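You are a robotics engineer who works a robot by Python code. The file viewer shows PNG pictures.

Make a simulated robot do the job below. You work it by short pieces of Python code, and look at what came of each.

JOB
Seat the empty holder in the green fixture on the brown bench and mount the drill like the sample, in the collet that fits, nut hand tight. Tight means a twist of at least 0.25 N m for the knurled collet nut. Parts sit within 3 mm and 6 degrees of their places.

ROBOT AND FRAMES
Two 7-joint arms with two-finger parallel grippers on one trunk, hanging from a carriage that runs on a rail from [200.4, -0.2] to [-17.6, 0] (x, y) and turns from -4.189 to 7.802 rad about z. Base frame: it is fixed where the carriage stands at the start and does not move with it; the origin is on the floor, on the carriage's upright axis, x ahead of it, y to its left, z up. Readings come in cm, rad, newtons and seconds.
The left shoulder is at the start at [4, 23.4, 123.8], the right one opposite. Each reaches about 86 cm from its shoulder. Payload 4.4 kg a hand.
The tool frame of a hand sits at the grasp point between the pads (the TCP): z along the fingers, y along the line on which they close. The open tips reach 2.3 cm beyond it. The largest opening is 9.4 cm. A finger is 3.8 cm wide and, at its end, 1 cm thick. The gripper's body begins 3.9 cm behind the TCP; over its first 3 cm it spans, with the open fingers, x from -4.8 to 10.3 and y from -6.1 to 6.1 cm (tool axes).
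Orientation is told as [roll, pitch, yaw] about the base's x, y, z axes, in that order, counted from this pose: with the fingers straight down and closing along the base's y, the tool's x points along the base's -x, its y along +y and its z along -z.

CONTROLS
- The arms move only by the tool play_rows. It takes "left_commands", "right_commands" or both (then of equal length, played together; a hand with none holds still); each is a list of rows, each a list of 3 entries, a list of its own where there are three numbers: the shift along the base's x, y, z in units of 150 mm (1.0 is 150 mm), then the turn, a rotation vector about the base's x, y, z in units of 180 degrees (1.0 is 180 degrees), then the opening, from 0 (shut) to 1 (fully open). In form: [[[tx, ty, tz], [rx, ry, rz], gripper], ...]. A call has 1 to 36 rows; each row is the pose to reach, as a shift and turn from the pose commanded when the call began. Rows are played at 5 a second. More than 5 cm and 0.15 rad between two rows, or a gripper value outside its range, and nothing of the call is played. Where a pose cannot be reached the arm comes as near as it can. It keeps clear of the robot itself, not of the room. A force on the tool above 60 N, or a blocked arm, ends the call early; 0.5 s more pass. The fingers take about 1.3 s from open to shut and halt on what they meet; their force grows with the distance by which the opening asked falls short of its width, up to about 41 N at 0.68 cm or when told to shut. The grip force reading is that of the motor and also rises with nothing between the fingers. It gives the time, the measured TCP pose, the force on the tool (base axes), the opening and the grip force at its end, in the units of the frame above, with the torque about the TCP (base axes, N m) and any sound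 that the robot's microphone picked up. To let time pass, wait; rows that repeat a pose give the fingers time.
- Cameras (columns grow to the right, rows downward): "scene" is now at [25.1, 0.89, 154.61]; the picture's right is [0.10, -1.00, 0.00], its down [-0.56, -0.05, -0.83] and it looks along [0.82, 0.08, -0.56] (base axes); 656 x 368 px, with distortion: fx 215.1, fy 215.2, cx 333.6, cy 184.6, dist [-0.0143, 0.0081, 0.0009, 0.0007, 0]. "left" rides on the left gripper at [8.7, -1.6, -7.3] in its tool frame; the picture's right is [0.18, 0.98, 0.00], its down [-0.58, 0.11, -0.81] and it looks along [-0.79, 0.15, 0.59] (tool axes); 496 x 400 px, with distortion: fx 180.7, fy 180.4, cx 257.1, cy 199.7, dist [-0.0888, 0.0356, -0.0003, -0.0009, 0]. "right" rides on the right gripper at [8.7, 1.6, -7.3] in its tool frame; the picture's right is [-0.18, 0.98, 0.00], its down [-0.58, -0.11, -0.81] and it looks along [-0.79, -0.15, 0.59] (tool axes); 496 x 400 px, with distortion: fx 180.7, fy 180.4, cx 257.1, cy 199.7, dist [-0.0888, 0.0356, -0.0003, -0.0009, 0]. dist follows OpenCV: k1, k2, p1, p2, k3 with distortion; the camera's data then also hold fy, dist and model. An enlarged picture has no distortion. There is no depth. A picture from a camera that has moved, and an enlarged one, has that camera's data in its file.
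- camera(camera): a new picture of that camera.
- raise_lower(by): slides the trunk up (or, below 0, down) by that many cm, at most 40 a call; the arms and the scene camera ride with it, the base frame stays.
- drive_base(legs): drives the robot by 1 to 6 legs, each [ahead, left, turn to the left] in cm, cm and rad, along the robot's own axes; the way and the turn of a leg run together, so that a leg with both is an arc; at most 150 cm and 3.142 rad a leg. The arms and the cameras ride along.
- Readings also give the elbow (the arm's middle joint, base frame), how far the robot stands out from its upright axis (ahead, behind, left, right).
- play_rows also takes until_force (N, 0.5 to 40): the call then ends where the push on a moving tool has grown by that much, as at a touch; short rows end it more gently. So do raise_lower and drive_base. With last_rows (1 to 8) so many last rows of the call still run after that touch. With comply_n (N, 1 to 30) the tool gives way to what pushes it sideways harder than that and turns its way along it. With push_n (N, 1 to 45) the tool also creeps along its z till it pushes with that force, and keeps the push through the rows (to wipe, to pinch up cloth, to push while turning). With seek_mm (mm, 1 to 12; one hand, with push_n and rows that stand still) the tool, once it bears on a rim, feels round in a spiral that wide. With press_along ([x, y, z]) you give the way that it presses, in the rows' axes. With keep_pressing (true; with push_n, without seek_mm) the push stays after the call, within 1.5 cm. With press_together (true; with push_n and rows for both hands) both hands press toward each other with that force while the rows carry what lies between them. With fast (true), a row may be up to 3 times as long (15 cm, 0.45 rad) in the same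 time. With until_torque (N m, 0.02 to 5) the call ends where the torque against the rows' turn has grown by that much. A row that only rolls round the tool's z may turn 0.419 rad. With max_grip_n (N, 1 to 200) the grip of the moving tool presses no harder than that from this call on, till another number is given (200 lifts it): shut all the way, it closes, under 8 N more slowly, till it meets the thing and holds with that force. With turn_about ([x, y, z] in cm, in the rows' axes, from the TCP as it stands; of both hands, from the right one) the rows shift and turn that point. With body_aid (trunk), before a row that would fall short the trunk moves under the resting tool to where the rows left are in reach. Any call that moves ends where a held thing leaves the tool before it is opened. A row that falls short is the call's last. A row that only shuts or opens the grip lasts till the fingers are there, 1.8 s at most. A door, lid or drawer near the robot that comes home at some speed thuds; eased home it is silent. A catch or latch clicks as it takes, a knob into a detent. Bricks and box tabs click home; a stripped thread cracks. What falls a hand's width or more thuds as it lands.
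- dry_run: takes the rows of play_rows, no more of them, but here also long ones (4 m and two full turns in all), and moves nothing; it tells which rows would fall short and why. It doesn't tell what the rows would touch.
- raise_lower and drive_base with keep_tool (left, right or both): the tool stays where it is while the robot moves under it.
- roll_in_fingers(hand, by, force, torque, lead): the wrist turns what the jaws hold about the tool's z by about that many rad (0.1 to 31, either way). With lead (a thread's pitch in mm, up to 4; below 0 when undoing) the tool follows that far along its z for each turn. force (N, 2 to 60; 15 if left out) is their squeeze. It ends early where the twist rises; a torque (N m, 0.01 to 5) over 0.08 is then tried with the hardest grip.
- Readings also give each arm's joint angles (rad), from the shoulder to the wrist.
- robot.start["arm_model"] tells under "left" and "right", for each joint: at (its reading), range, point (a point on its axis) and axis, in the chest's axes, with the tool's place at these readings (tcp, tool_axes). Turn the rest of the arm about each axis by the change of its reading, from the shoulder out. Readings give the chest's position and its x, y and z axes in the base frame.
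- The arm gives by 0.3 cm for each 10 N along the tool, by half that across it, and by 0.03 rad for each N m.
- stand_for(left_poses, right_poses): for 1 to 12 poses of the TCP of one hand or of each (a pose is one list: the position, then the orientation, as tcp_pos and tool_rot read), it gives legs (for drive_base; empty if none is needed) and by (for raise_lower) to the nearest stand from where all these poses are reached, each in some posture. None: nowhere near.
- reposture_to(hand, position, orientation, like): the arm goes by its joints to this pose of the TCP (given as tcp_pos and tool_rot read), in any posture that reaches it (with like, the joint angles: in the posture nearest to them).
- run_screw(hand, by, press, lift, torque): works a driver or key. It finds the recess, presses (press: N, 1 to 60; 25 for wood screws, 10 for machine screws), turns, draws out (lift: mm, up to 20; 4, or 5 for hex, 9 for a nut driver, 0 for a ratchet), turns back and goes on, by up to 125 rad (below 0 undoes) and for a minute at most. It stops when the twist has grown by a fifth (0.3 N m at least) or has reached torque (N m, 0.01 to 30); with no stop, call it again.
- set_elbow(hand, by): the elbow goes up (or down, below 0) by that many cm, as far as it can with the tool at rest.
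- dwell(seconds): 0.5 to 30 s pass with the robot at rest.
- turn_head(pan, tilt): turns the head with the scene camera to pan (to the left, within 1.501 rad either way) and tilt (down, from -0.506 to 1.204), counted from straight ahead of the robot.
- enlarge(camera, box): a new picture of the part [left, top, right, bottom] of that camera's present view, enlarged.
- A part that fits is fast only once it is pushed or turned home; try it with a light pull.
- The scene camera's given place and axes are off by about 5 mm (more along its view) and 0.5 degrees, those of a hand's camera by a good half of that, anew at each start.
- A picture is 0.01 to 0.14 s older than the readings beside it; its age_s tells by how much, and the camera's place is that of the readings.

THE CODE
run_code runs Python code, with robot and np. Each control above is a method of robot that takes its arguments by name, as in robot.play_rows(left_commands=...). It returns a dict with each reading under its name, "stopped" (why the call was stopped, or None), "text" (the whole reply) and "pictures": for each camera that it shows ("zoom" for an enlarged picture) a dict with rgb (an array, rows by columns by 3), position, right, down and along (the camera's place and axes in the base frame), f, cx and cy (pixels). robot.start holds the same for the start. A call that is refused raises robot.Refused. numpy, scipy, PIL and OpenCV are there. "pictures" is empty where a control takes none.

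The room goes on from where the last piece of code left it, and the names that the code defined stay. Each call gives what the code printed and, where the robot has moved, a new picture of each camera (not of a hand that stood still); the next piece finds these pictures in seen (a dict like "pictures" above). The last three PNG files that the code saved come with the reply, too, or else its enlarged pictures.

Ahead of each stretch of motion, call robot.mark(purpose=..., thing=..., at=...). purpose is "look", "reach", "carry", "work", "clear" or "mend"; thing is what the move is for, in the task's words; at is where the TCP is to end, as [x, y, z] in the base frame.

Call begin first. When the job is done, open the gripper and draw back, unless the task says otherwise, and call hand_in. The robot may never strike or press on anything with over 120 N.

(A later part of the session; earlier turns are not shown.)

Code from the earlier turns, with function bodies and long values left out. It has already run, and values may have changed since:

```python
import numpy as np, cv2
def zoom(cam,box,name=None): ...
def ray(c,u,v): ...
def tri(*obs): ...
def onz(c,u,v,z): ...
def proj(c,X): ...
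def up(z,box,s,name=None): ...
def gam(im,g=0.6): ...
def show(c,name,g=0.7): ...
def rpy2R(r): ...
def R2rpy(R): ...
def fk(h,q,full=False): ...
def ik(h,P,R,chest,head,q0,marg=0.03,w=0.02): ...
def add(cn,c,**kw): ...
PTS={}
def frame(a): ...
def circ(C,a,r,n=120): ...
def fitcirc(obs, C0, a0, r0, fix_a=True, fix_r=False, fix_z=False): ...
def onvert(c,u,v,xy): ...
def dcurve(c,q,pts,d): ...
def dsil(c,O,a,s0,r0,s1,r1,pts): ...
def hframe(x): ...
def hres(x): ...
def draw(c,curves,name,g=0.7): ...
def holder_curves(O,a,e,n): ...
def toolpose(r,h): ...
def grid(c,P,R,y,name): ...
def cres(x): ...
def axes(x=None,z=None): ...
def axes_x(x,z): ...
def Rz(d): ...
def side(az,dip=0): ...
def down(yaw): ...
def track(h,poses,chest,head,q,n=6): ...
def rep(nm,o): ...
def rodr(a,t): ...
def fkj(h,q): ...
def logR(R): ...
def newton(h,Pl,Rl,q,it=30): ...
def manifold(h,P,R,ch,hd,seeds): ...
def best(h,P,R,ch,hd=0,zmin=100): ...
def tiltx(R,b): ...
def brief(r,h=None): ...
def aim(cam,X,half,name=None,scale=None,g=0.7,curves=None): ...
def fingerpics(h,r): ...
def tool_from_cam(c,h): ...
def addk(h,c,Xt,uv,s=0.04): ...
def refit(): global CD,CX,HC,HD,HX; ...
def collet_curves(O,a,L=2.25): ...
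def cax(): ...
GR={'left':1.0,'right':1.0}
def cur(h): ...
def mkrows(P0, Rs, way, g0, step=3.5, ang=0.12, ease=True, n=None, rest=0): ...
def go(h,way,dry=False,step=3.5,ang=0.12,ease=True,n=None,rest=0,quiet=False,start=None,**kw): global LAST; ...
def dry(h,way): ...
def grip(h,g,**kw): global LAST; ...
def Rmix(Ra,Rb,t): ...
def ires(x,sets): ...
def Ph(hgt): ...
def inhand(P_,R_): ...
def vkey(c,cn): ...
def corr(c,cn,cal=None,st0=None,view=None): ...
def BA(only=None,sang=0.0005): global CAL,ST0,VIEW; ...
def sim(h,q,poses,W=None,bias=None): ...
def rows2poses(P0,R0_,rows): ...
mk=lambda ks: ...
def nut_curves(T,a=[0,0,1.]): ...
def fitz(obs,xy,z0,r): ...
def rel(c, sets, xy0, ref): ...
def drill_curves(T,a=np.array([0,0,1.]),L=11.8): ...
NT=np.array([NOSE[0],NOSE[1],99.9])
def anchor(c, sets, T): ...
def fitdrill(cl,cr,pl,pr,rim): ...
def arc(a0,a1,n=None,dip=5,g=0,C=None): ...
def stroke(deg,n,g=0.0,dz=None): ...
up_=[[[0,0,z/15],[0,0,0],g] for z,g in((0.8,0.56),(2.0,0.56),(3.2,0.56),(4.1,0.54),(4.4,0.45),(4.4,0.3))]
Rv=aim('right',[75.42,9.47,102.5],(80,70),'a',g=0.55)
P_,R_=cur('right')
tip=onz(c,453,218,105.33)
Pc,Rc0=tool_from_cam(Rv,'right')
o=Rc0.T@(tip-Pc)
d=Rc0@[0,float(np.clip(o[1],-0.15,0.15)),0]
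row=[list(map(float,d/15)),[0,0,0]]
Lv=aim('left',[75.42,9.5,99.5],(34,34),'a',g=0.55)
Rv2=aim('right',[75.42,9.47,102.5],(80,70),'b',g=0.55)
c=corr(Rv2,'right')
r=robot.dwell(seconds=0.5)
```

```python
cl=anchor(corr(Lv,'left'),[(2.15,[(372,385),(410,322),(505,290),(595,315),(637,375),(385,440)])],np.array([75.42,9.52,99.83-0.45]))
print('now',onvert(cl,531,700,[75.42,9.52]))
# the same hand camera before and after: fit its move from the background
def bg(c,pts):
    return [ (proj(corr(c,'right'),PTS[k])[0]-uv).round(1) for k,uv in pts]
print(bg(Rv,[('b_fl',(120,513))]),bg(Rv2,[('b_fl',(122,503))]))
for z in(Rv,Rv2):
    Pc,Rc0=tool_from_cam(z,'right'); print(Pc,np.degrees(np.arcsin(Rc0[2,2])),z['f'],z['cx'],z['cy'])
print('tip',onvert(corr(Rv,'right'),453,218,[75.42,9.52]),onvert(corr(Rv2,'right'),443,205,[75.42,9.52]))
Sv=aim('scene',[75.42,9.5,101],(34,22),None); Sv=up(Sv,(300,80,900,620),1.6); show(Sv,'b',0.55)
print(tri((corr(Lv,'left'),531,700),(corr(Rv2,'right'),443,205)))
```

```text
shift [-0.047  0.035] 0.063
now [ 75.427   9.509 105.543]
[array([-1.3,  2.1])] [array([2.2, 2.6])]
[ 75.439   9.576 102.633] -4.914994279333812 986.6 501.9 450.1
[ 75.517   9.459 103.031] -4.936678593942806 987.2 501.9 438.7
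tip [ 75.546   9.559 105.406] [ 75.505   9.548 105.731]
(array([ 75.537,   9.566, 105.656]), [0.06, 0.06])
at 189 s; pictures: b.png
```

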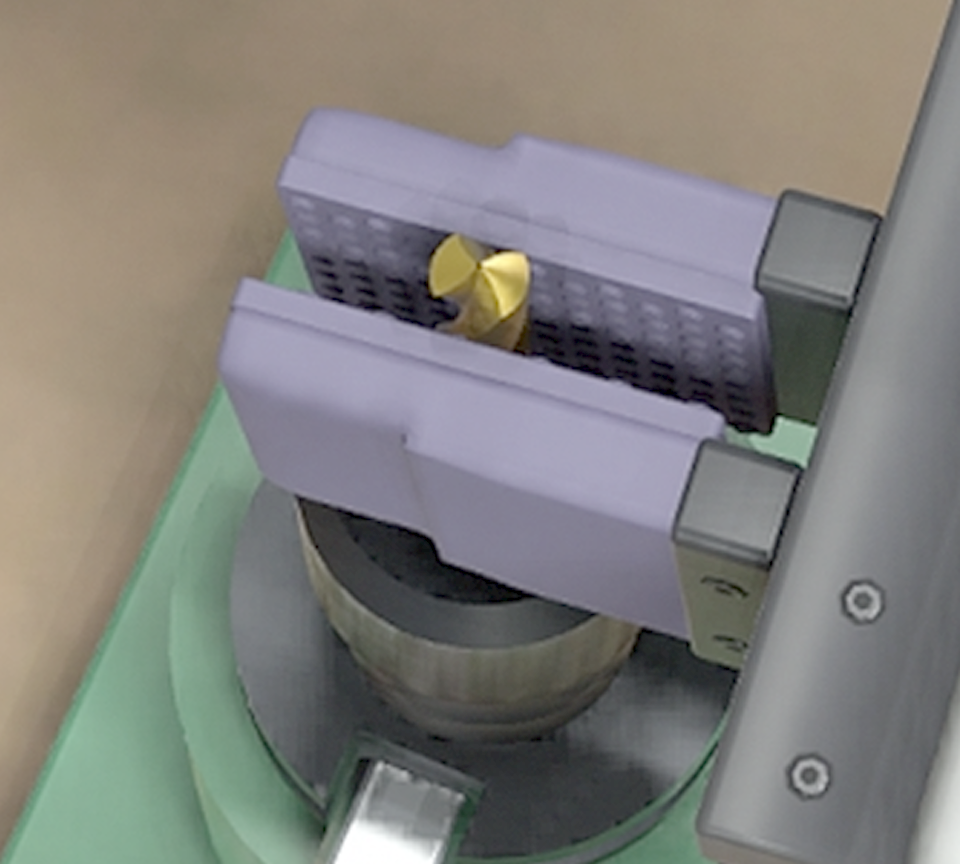

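```python
robot.mark(purpose='mend',thing='drill',at=[75.45,9.5,102.6])
r=robot.play_rows(right_commands=[[[0,0,-0.1*i/15],[0,0,0],0.0] for i in(1,2)]+[[[0,0,-0.2/15],[0,0,0],0.0]]*5,push_n=12,press_along=[0,0,-1]); brief(r,'right')
Lv=aim('left',[75.42,9.5,99.5],(34,34),'a',g=0.55)
print(cur('right')[0])
```

```text
stopped: None
  time_s 190.7
  right_tcp_pos [75.57, 9.5, 102.68]
  right_tool_rot [-0.011, 1.49, -1.508]
  right_wrist_force [-1.5, -1.2, 12.4]
  right_mean force [-2.48, -1.48, 13.54]
  right_moment [-0.04, 0.18, -0.01]
  right_width 0.86
  right_grasp_force 21.4
  right_joint angles [0.375, 0.258, -0.829, 1.881, 1.576, -0.826, 2.147]
  right_elbow [56.62, -31.17, 95.28]
  right joints allow a turn about the tool's z of [0.873, -5.061]
  trunk travel left (down, up) [-42.5, 34.5]
  robot x, y, heading [37.35, -0.18, -0.009]
  stands out [60.4, 9.4, 53.8, 38.1]
  chest position [37.48, -0.13, 128.82]
  chest axes [[0.9999, -0.0101, 0.0003], [0.0101, 0.9999, 0.0], [-0.0003, 0.0, 1.0]]
  head pan, tilt [0.4, 1.1]
[ 75.536   9.504 102.783]
at 191 s; pictures: scene, a.png
```

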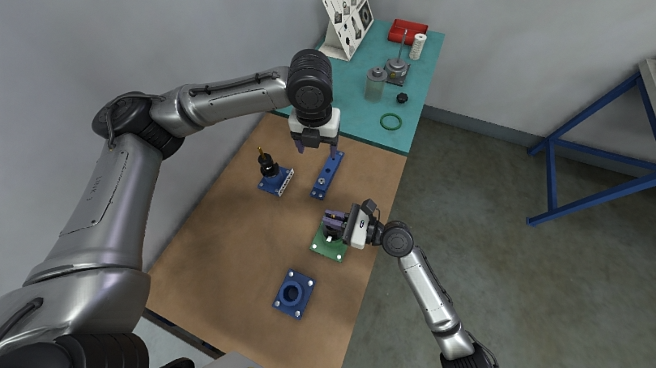

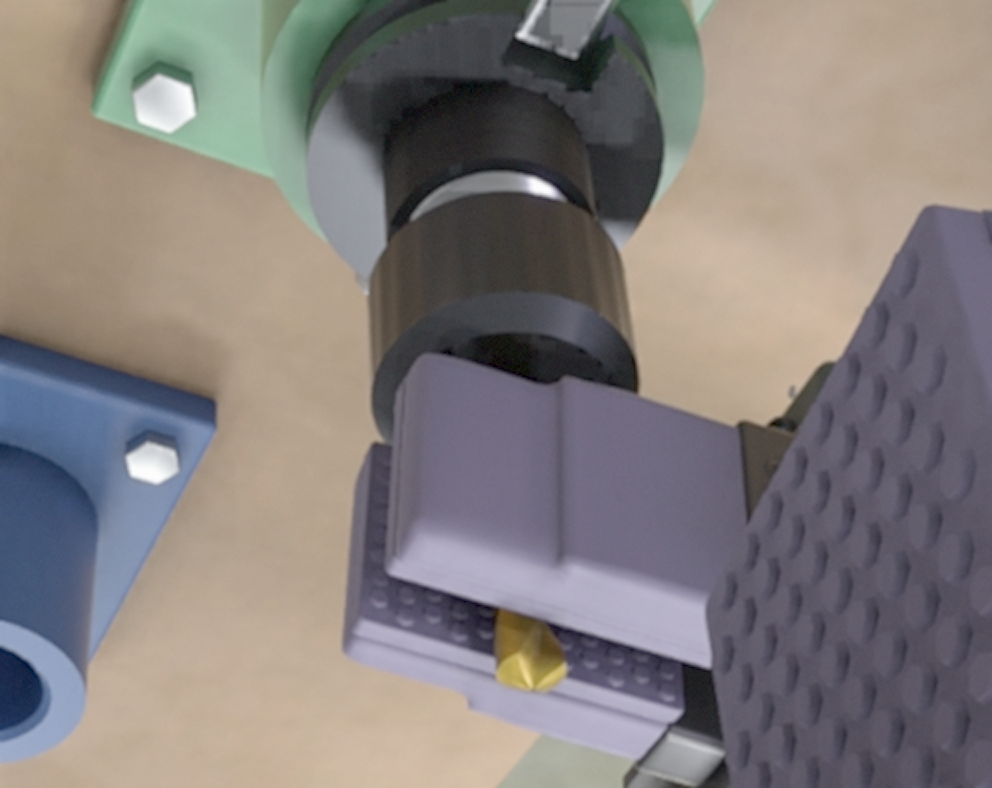

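```python
robot.mark(purpose='mend',thing='knurled collet nut',at=[75.43,9.48,98.4])
rows=[[[0,0,0.15/15],[0,0,0],0.3],[[0,0,0.2/15],[0,0,0],0.45],[[0,0,0.2/15],[0,0,0],0.6],[[0,0,0.2/15],[0,0,0],0.6],[[0,0,0.1/15],[0,0,0],0.6]]
r=robot.play_rows(right_commands=rows,max_grip_n=200); print(r['stopped'],r['right_width']); GR['right']=0.6
P_,R_=cur('right')
r=go('right',[(np.array([75.43,9.48,98.4]),R_,0.6)],step=1.2,until_force=5,quiet=True); print(r['stopped'],r['right_tcp_pos'])
Rt_=aim('right',NT-[0,0,0.5],(60,48),'a',g=0.55,curves=[circ(cur('right')[0]*[1,1,0]+[0,0,99.85],[0,0,1],1.8)])
```

```text
None 5.68
None [75.64, 9.47, 98.33]
at 195 s; pictures: scene, right, a.png
```

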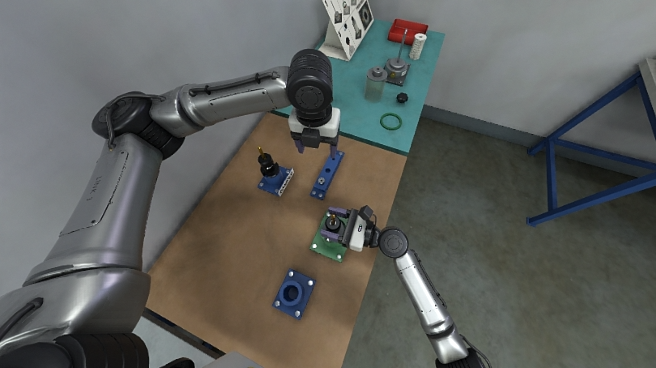

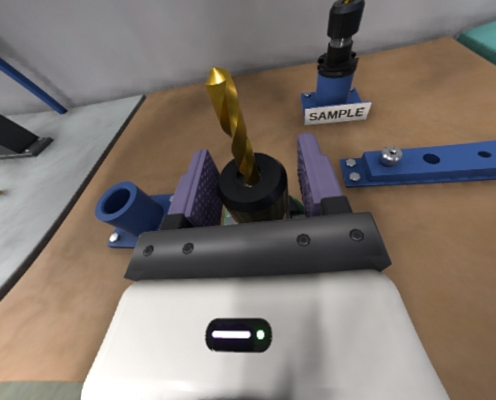

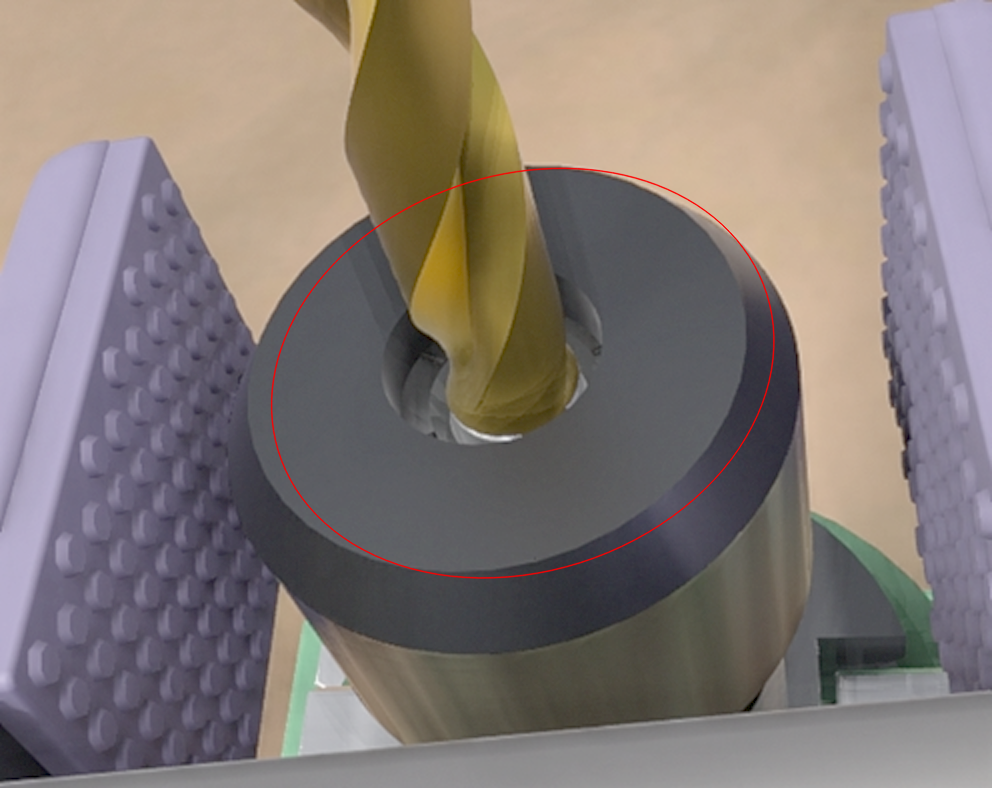

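```python
P_,R_=cur('right'); d=R_@np.array([0,-0.17,0.02]); row=[list(map(float,d/15)),[0,0,0]]
r=robot.play_rows(right_commands=[row+[0.54],row+[0.0]]); GR['right']=0
def sh(r): print(r['stopped'],{k:r[k] for k in r if k.startswith('right') and any(s in k for s in('width','force','moment','tcp'))}); R_=cur('right')[1]; print('  az',np.degrees(np.arctan2(R_[1,2],R_[0,2])),[l for l in r['text'].split('\n') if 'sound' in l or 'hear' in l])
sh(r)
r=robot.play_rows(right_commands=stroke(20,6)); sh(r)
r=robot.play_rows(right_commands=stroke(-36,30),until_torque=0.7); sh(r)
```

```text
None {'right_tcp_pos': [75.29, 9.34, 98.49], 'right_wrist_force': [2.7, -2.7, -1.1], 'right_moment': [0.03, -0.02, 0.63], 'right_width': 4.17, 'right_grasp_force': 40.4}
  az 95.38741463141353 []
None {'right_tcp_pos': [75.34, 9.36, 98.49], 'right_wrist_force': [1.2, -1.1, -2.2], 'right_moment': [0.0, -0.03, -0.14], 'right_width': 4.13, 'right_grasp_force': 39.0}
  az 113.59047928606184 []
stopped in row 17 (right hand): the torque grew by the amount asked; the commanded pose is now the measured one {'right_tcp_pos': [75.3, 9.35, 98.49], 'right_wrist_force': [1.7, 0.4, 0.1], 'right_moment': [-0.21, 0.15, 0.06], 'right_width': 4.13, 'right_grasp_force': 39.3}
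  az 95.55582898920913 []
at 204 s; pictures: scene, right
```

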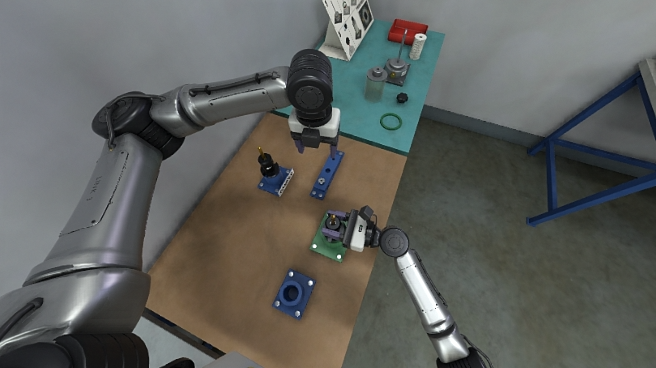

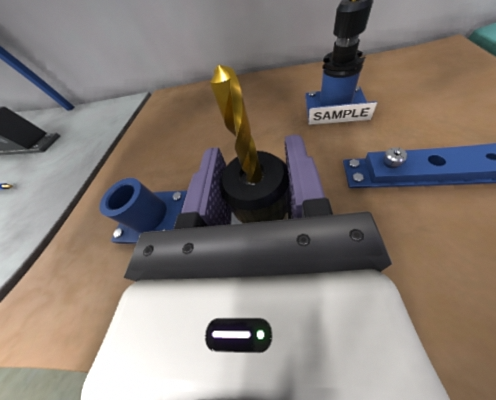

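```python
rows=stroke(-2.6,6,dz=0); rows+= [rows[-1]]*3
r=robot.play_rows(right_commands=rows,until_torque=1.1); sh(r); print(r['text'][-300:])
```

```text
None {'right_tcp_pos': [75.3, 9.35, 98.49], 'right_wrist_force': [1.4, 0.5, 0.3], 'right_mean force': [0.14, -0.49, 0.24], 'right_moment': [-0.31, 0.09, 0.41], 'right_width': 4.13, 'right_grasp_force': 39.4}
  az 94.16330179375736 []
of: [1.745, -4.887]
trunk travel left (down, up): [-42.5, 34.5]
robot x, y, heading: [37.35, -0.18, -0.009]
stands out: [60.3, 9.4, 53.7, 37.8]
chest position: [37.45, -0.14, 128.81]
chest axes: [[0.9999, -0.0101, -0.0001], [0.0101, 0.9999, -0.0001], [0.0001, 0.0001, 1.0]]
head pan, tilt: [0.4, 1.1]
at 206 s; pictures: scene
```

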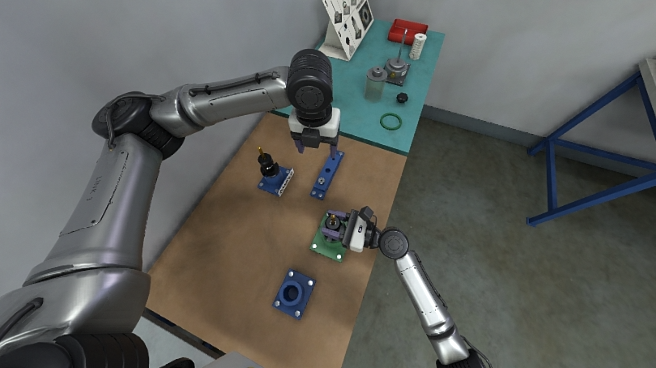

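```python
r=robot.play_rows(right_commands=stroke(-32,32),until_torque=0.3); sh(r)
St_=aim('scene',NT,(34,22),None); St_=up(St_,(300,80,900,620),1.6); show(St_,'b',0.55)
```

```text
stopped in row 2 (right hand): the torque grew by the amount asked; the commanded pose is now the measured one {'right_tcp_pos': [75.31, 9.35, 98.49], 'right_wrist_force': [0.0, 1.3, 0.3], 'right_moment': [0.11, 0.22, 0.01], 'right_width': 4.13, 'right_grasp_force': 39.7}
  az 94.0560366796937 []
at 207 s; pictures: scene, b.png
```

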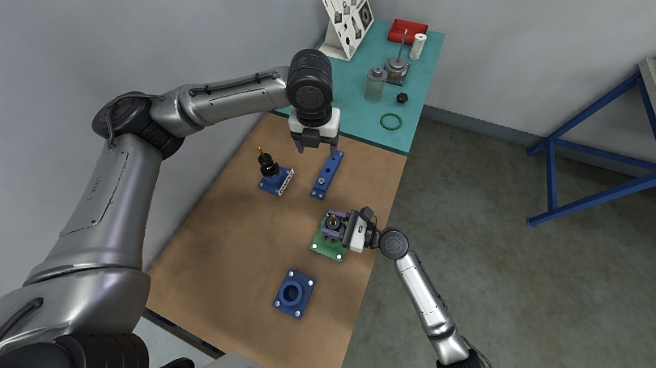

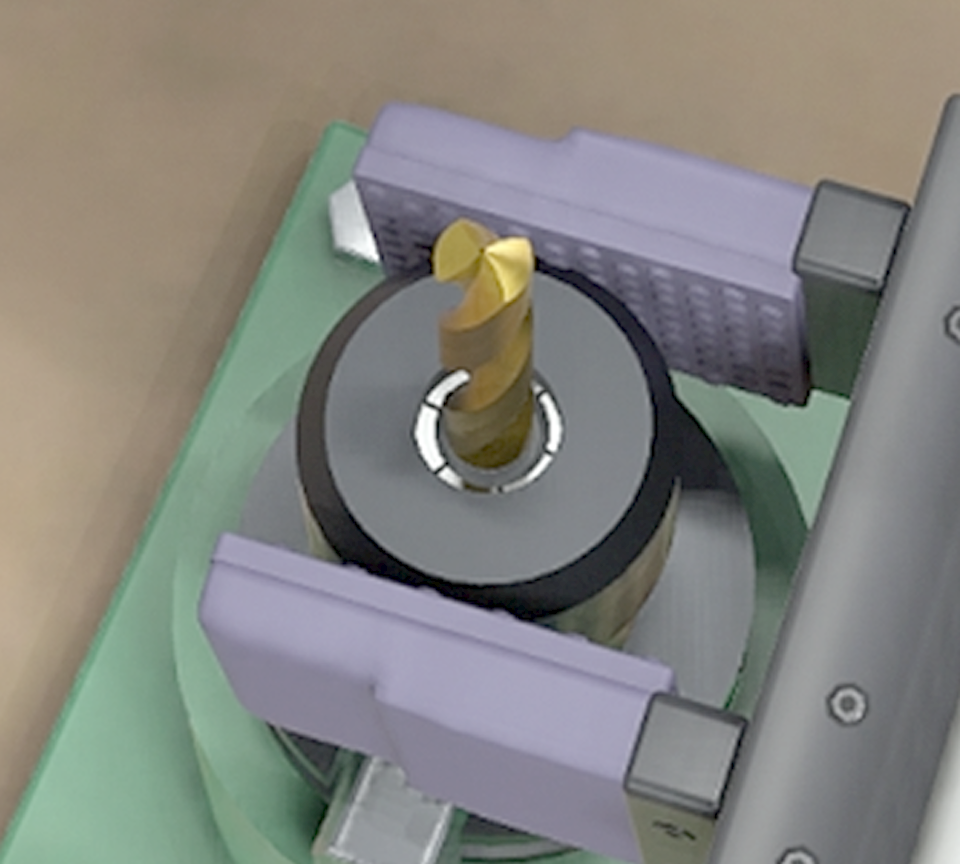

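```python
robot.mark(purpose='reach',thing='drill',at=[75.42,9.47,102.7])
grip('right',0.56)
up_=[[[0,0,z/15],[0,0,0],g] for z,g in((0.8,0.56),(2.0,0.56),(3.2,0.56),(4.0,0.54),(4.3,0.45),(4.3,0.3))]
r=robot.play_rows(right_commands=up_); GR['right']=0.3
Rv=aim('right',[75.42,9.47,102.5],(80,70),'a',g=0.55)
g_=cv2.GaussianBlur(Rv['rgb'].astype(np.float32),(0,0),1)
P_,R_=cur('right'); print(P_,r['right_tcp_pos'])
_=draw(corr(Rv,'right'),[np.array([P_*[1,1,0]+[0,0,z] for z in(99.85,105.35)])],'a',0.55)
Lv0=aim('left',[75.42,9.5,99.5],(34,34),'b',g=0.55)
```

```text
None {'right_tcp_pos': [75.31, 9.35, 98.48], 'right_wrist_force': [0.1, -0.1, 0.6], 'right_mean force': [0.26, 0.19, -0.05], 'right_moment': [0.01, -0.01, 0.01], 'right_width': 5.23, 'right_grasp_force': 0.1}
[ 75.469   9.396 102.89 ] [75.35, 9.39, 102.79]
at 210 s; pictures: scene, right, a.png, b.png
```

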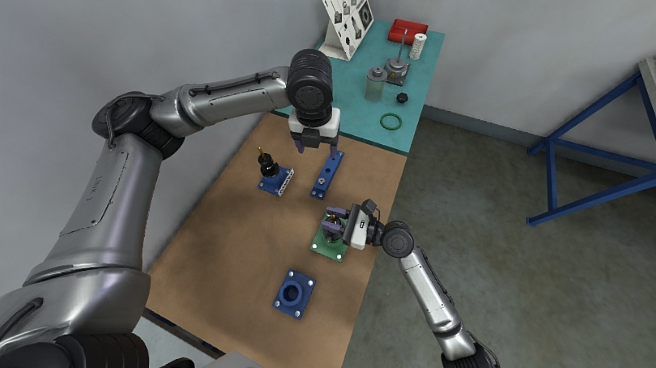

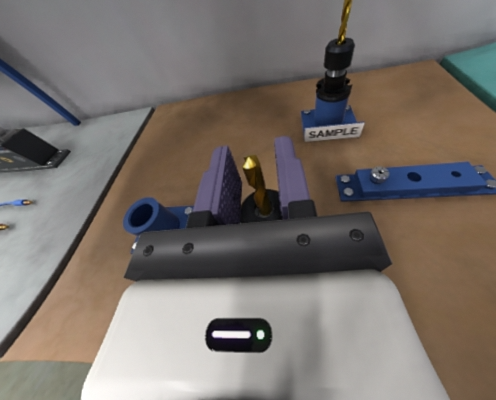

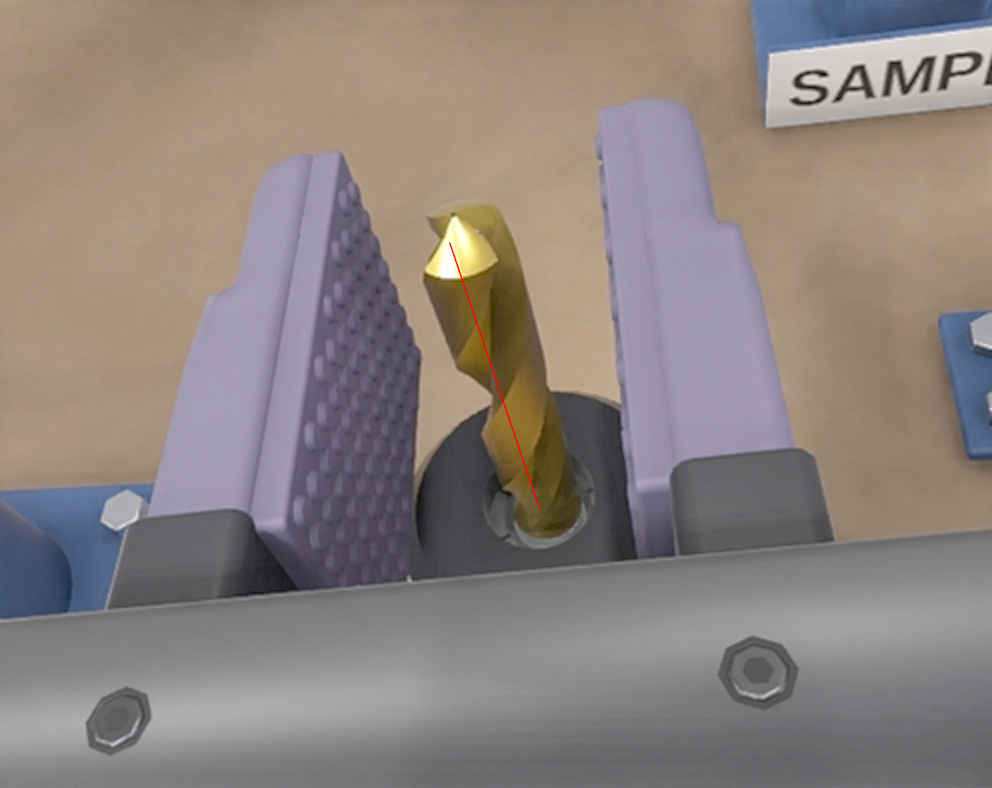

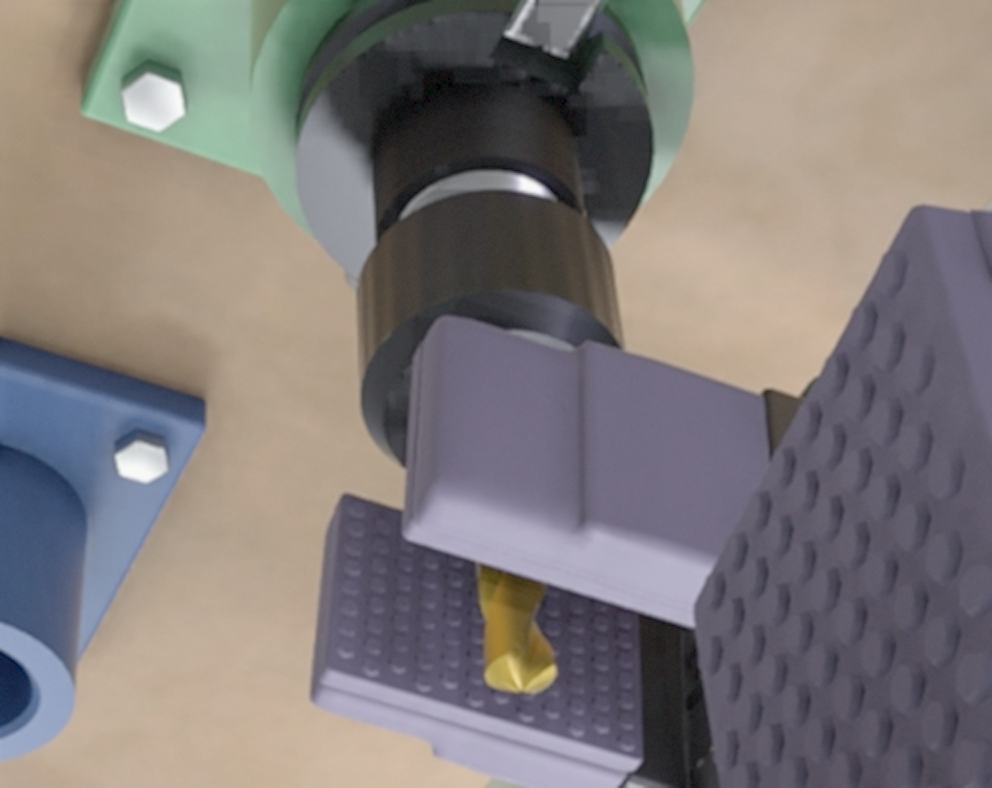

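```python
d=R_@[0,0.06,0]; row=[list(map(float,d/15)),[0,0,0]]
robot.mark(purpose='work',thing='drill',at=[75.42,9.45,102.9])
r=robot.play_rows(right_commands=[row+[0.2],row+[0.0]],max_grip_n=15); GR['right']=0; sh(r)
Lv1=aim('left',[75.42,9.5,99.5],(34,34),'a',g=0.55)
r=robot.play_rows(right_commands=[[[0,0,z/15],[0,0,0],0.0] for z in(0.03,0.06,0.09,0.12,0.13,0.13,0.13)],until_force=5); sh(r)
Lv2=aim('left',[75.42,9.5,99.5],(34,34),'b',g=0.55)
```

```text
None {'right_tcp_pos': [75.4, 9.21, 102.75], 'right_wrist_force': [0.3, 1.0, 0.1], 'right_moment': [-0.01, -0.01, 0.02], 'right_width': 0.9, 'right_grasp_force': 21.8}
  az 93.9734404163159 []
None {'right_tcp_pos': [75.35, 9.32, 102.97], 'right_wrist_force': [0.1, -1.9, -1.0], 'right_mean force': [1.51, -1.22, -0.88], 'right_moment': [-0.03, -0.08, -0.01], 'right_width': 0.9, 'right_grasp_force': 21.9}
  az 93.89860182191987 []
at 214 s; pictures: scene, right, a.png, b.png
```

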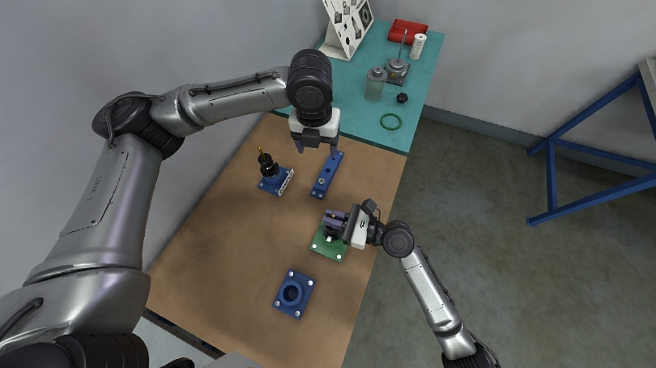

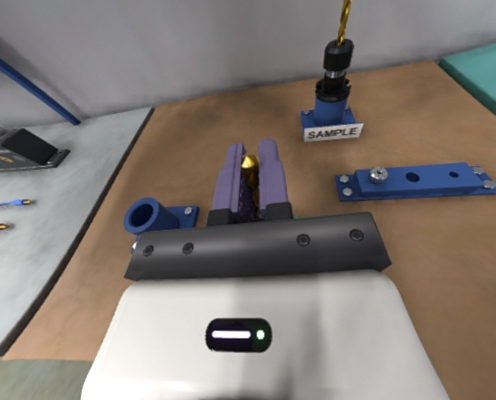

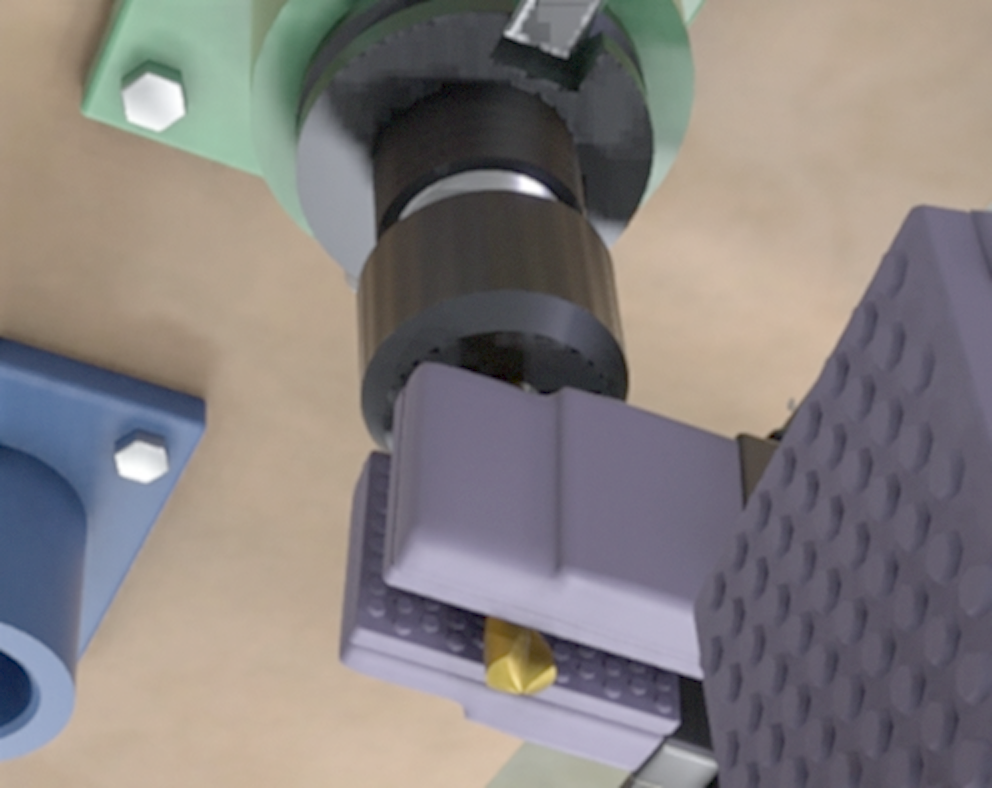

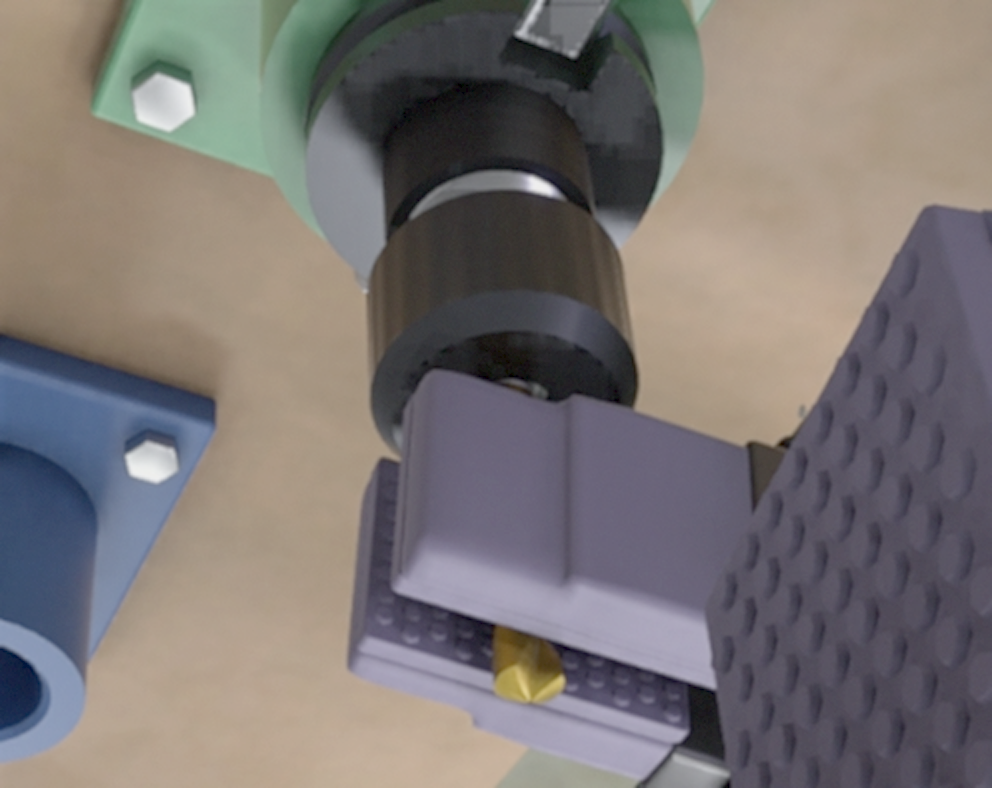

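```python
robot.mark(purpose='work',thing='drill',at=[75.42,9.45,102.75])
r=robot.play_rows(right_commands=[[[0,0,-0.07/15],[0,0,0],0.0]]+[[[0,0,-0.13/15],[0,0,0],0.0]]*4,push_n=6,press_along=[0,0,-1]); sh(r)
Pend=np.array([76.0,-9.0,107.0])
robot.mark(purpose='clear',thing='drill',at=[float(v) for v in Pend])
grip('right',0.45,max_grip_n=200)
P_,R_=cur('right')
wayL=[(P_-4.5*R_[:,2]+[0,0,0.3],R_,0.7),(Pend,side(92,3),1.0)]
rows=mkrows(P_,R_,wayL,0.45,step=2.8); t=robot.dry_run(right_commands=rows)['text']; print(t); assert t=='every row is in reach'
r=go('right',wayL,step=2.8)
F1=aim('right',[75.42,9.5,98],(75,75),'a',g=0.6)
F2=aim('left',[75.42,9.5,97],(50,50),'b',g=0.6)
F3=aim('scene',[81,23,96],(75,52),'c',g=0.6)
```

```text
None {'right_tcp_pos': [75.48, 9.42, 102.7], 'right_wrist_force': [0.0, -2.7, 6.0], 'right_mean force': [-0.29, -2.45, 8.09], 'right_moment': [-0.12, 0.03, -0.01], 'right_width': 0.9, 'right_grasp_force': 22.5}
  az 93.93847229512511 []
None {'right_tcp_pos': [75.48, 9.42, 102.71], 'right_wrist_force': [0.3, 0.9, 0.4], 'right_mean force': [0.14, -0.3, -0.09], 'right_moment': [-0.02, 0.02, -0.05], 'right_width': 4.2, 'right_grasp_force': 0.0}
every row is in reach
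stopped: None
  time_s 218.4
  right_tcp_pos [75.66, -9.0, 106.82]
  right_tool_rot [0.006, 1.519, -1.526]
  right_wrist_force [0.3, 0.3, -0.4]
  right_moment [0.02, -0.01, -0.04]
  right_width 9.42
  right_grasp_force 0.1
  right_joint angles [0.246, 0.628, -0.506, 2.08, 1.963, -0.956, 2.025]
  right_elbow [51.44, -44.38, 99.22]
  right joints allow a turn about the tool's z of [1.571, -5.061]
  trunk travel left (down, up) [-42.4, 34.6]
  robot x, y, heading [37.35, -0.18, -0.009]
  stands out [60.3, 9.4, 53.8, 52.3]
  chest position [37.46, -0.12, 128.81]
  chest axes [[0.9999, -0.0101, 0.0], [0.0101, 0.9999, 0.0001], [0.0, -0.0001, 1.0]]
  head pan, tilt [0.4, 1.1]
  cam-tcp [ 75.686  -9.101 106.744] err [-0.314 -0.101 -0.256] [-0.051  0.059  0.219]
at 218 s; pictures: scene, right, a.png, b.png, c.png
```

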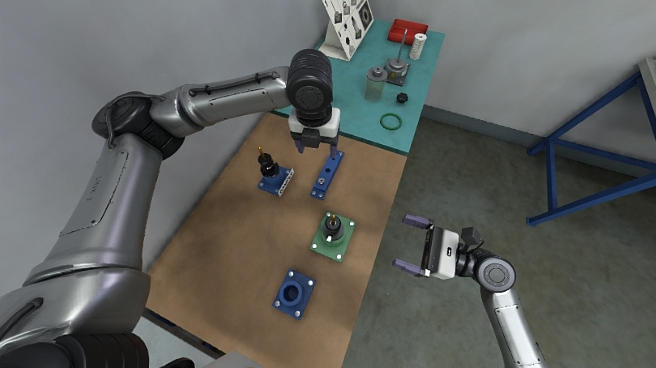

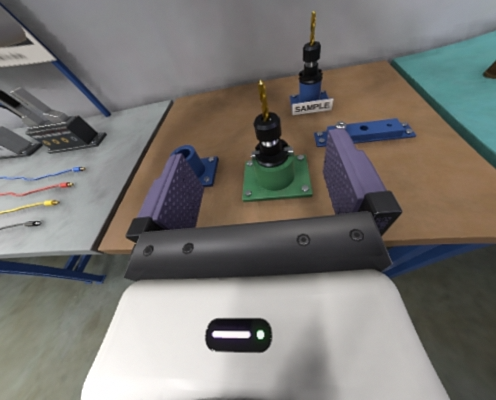

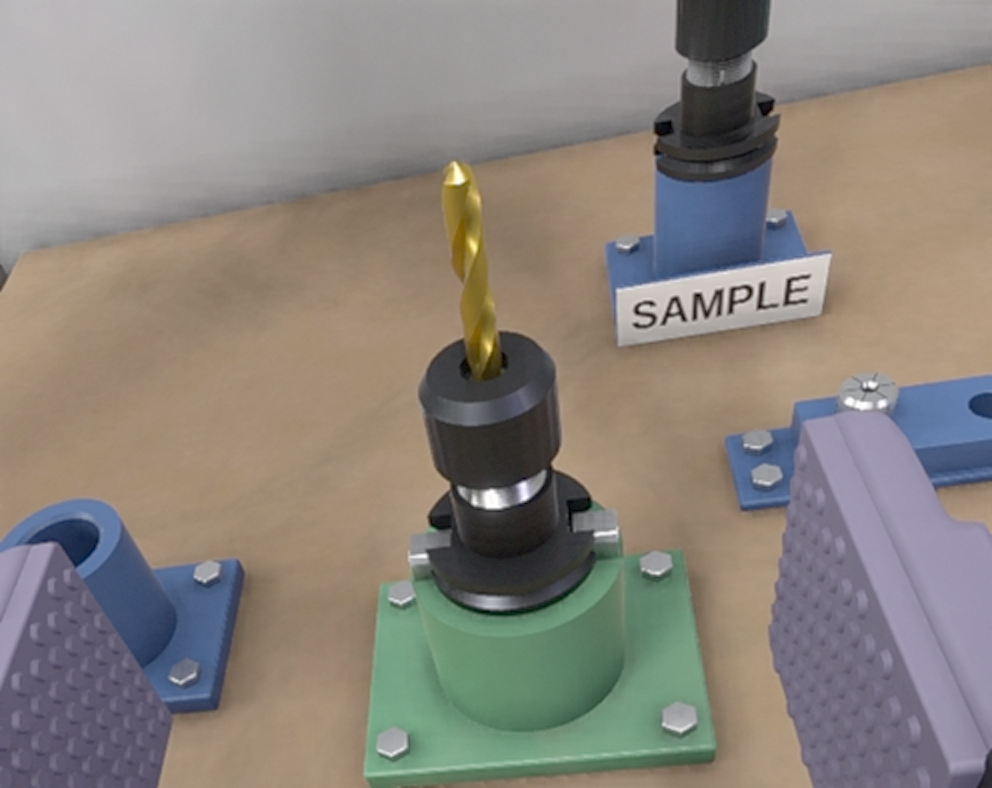

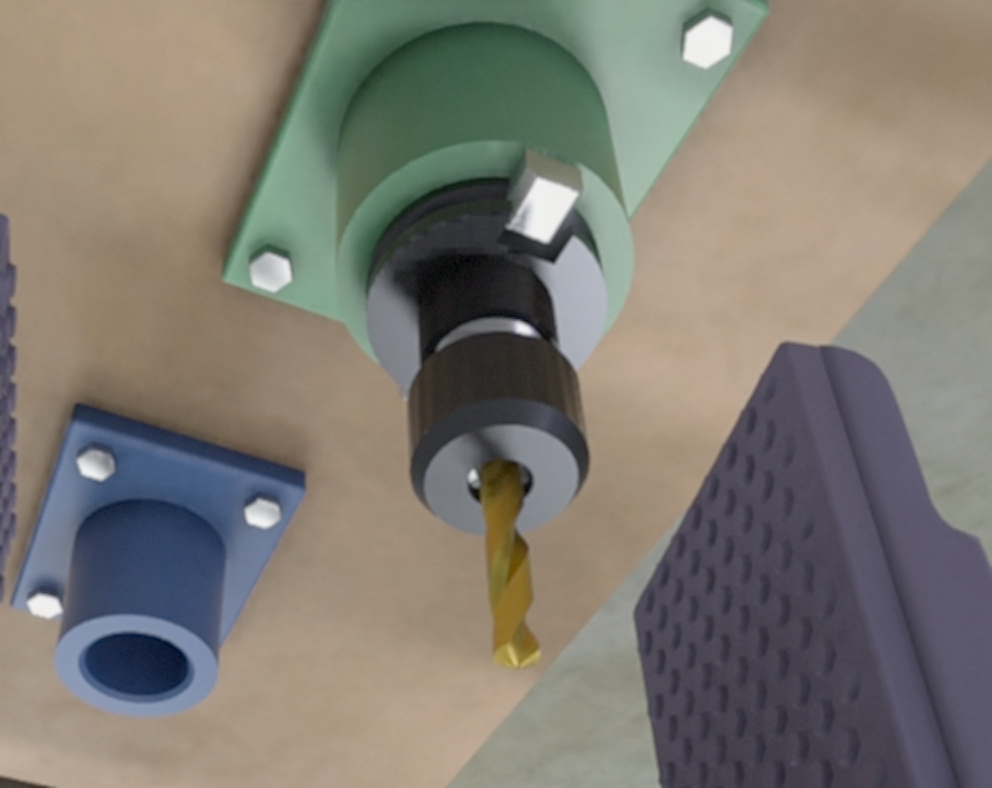

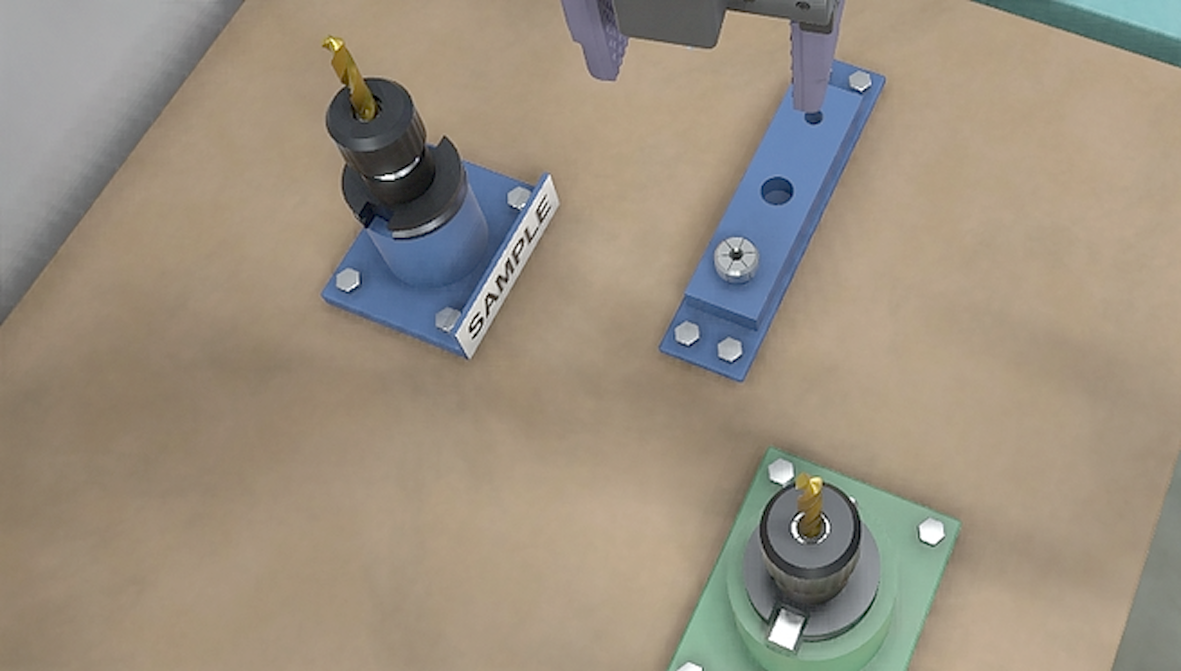

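```python
G1=aim('right',[75.42,9.5,99],(45,50),'a',g=0.6); G2=aim('right',[86.55,37.45,99],(36,42),'b',g=0.6)
print('tip',tri((corr(F1,'right'),456,163),(corr(F2,'left'),517,666),(corr(F3,'scene'),808,482)))
print('nut top',tri((corr(F1,'right'),485,367),(corr(F2,'left'),501,478),(corr(F3,'scene'),810,527)))
print('sample',PTS['stip'])
```

```text
tip (array([ 75.447,   9.529, 105.272]), [0.04, 0.04, 0.05])
nut top (array([75.403,  9.501, 99.612]), [0.06, 0.06, 0.04])
sample [ 86.539  37.41  105.373]
at 218 s; pictures: a.png, b.png
```

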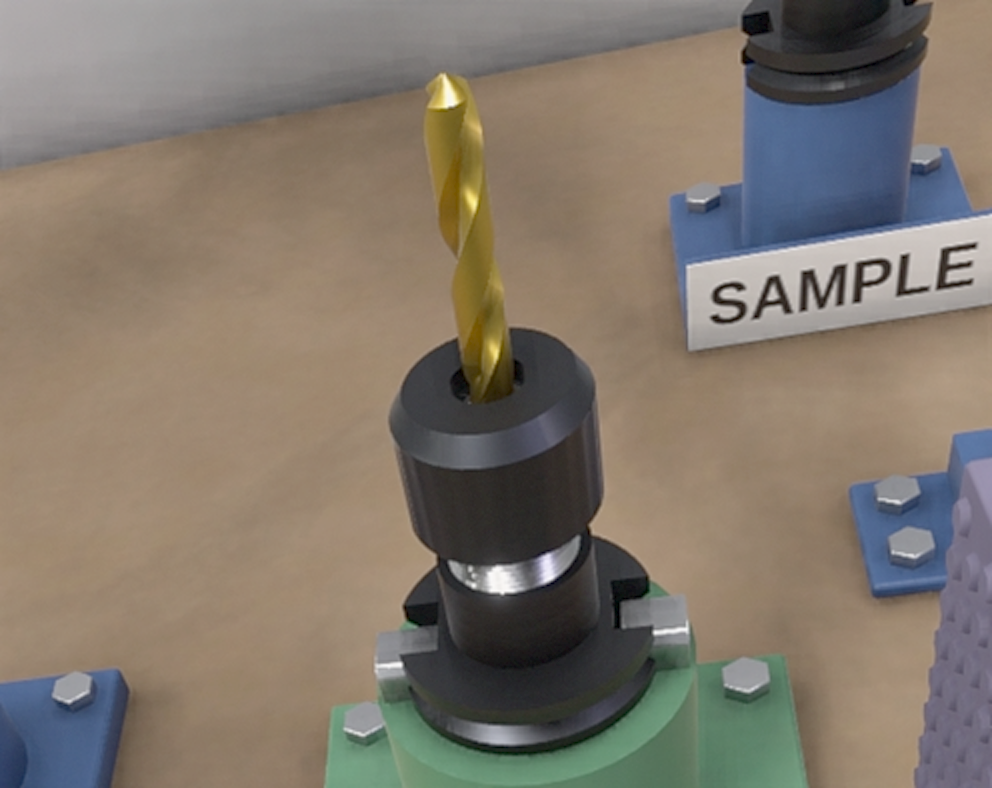

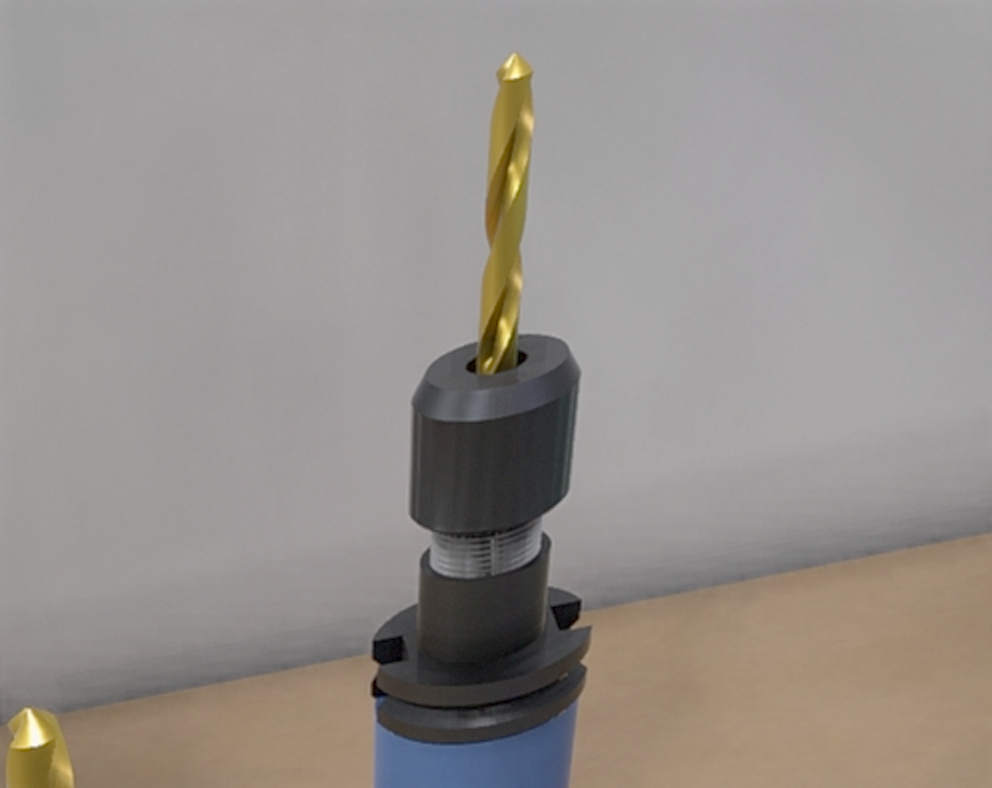

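Request:
hand_in()

```text
Handed in.
```

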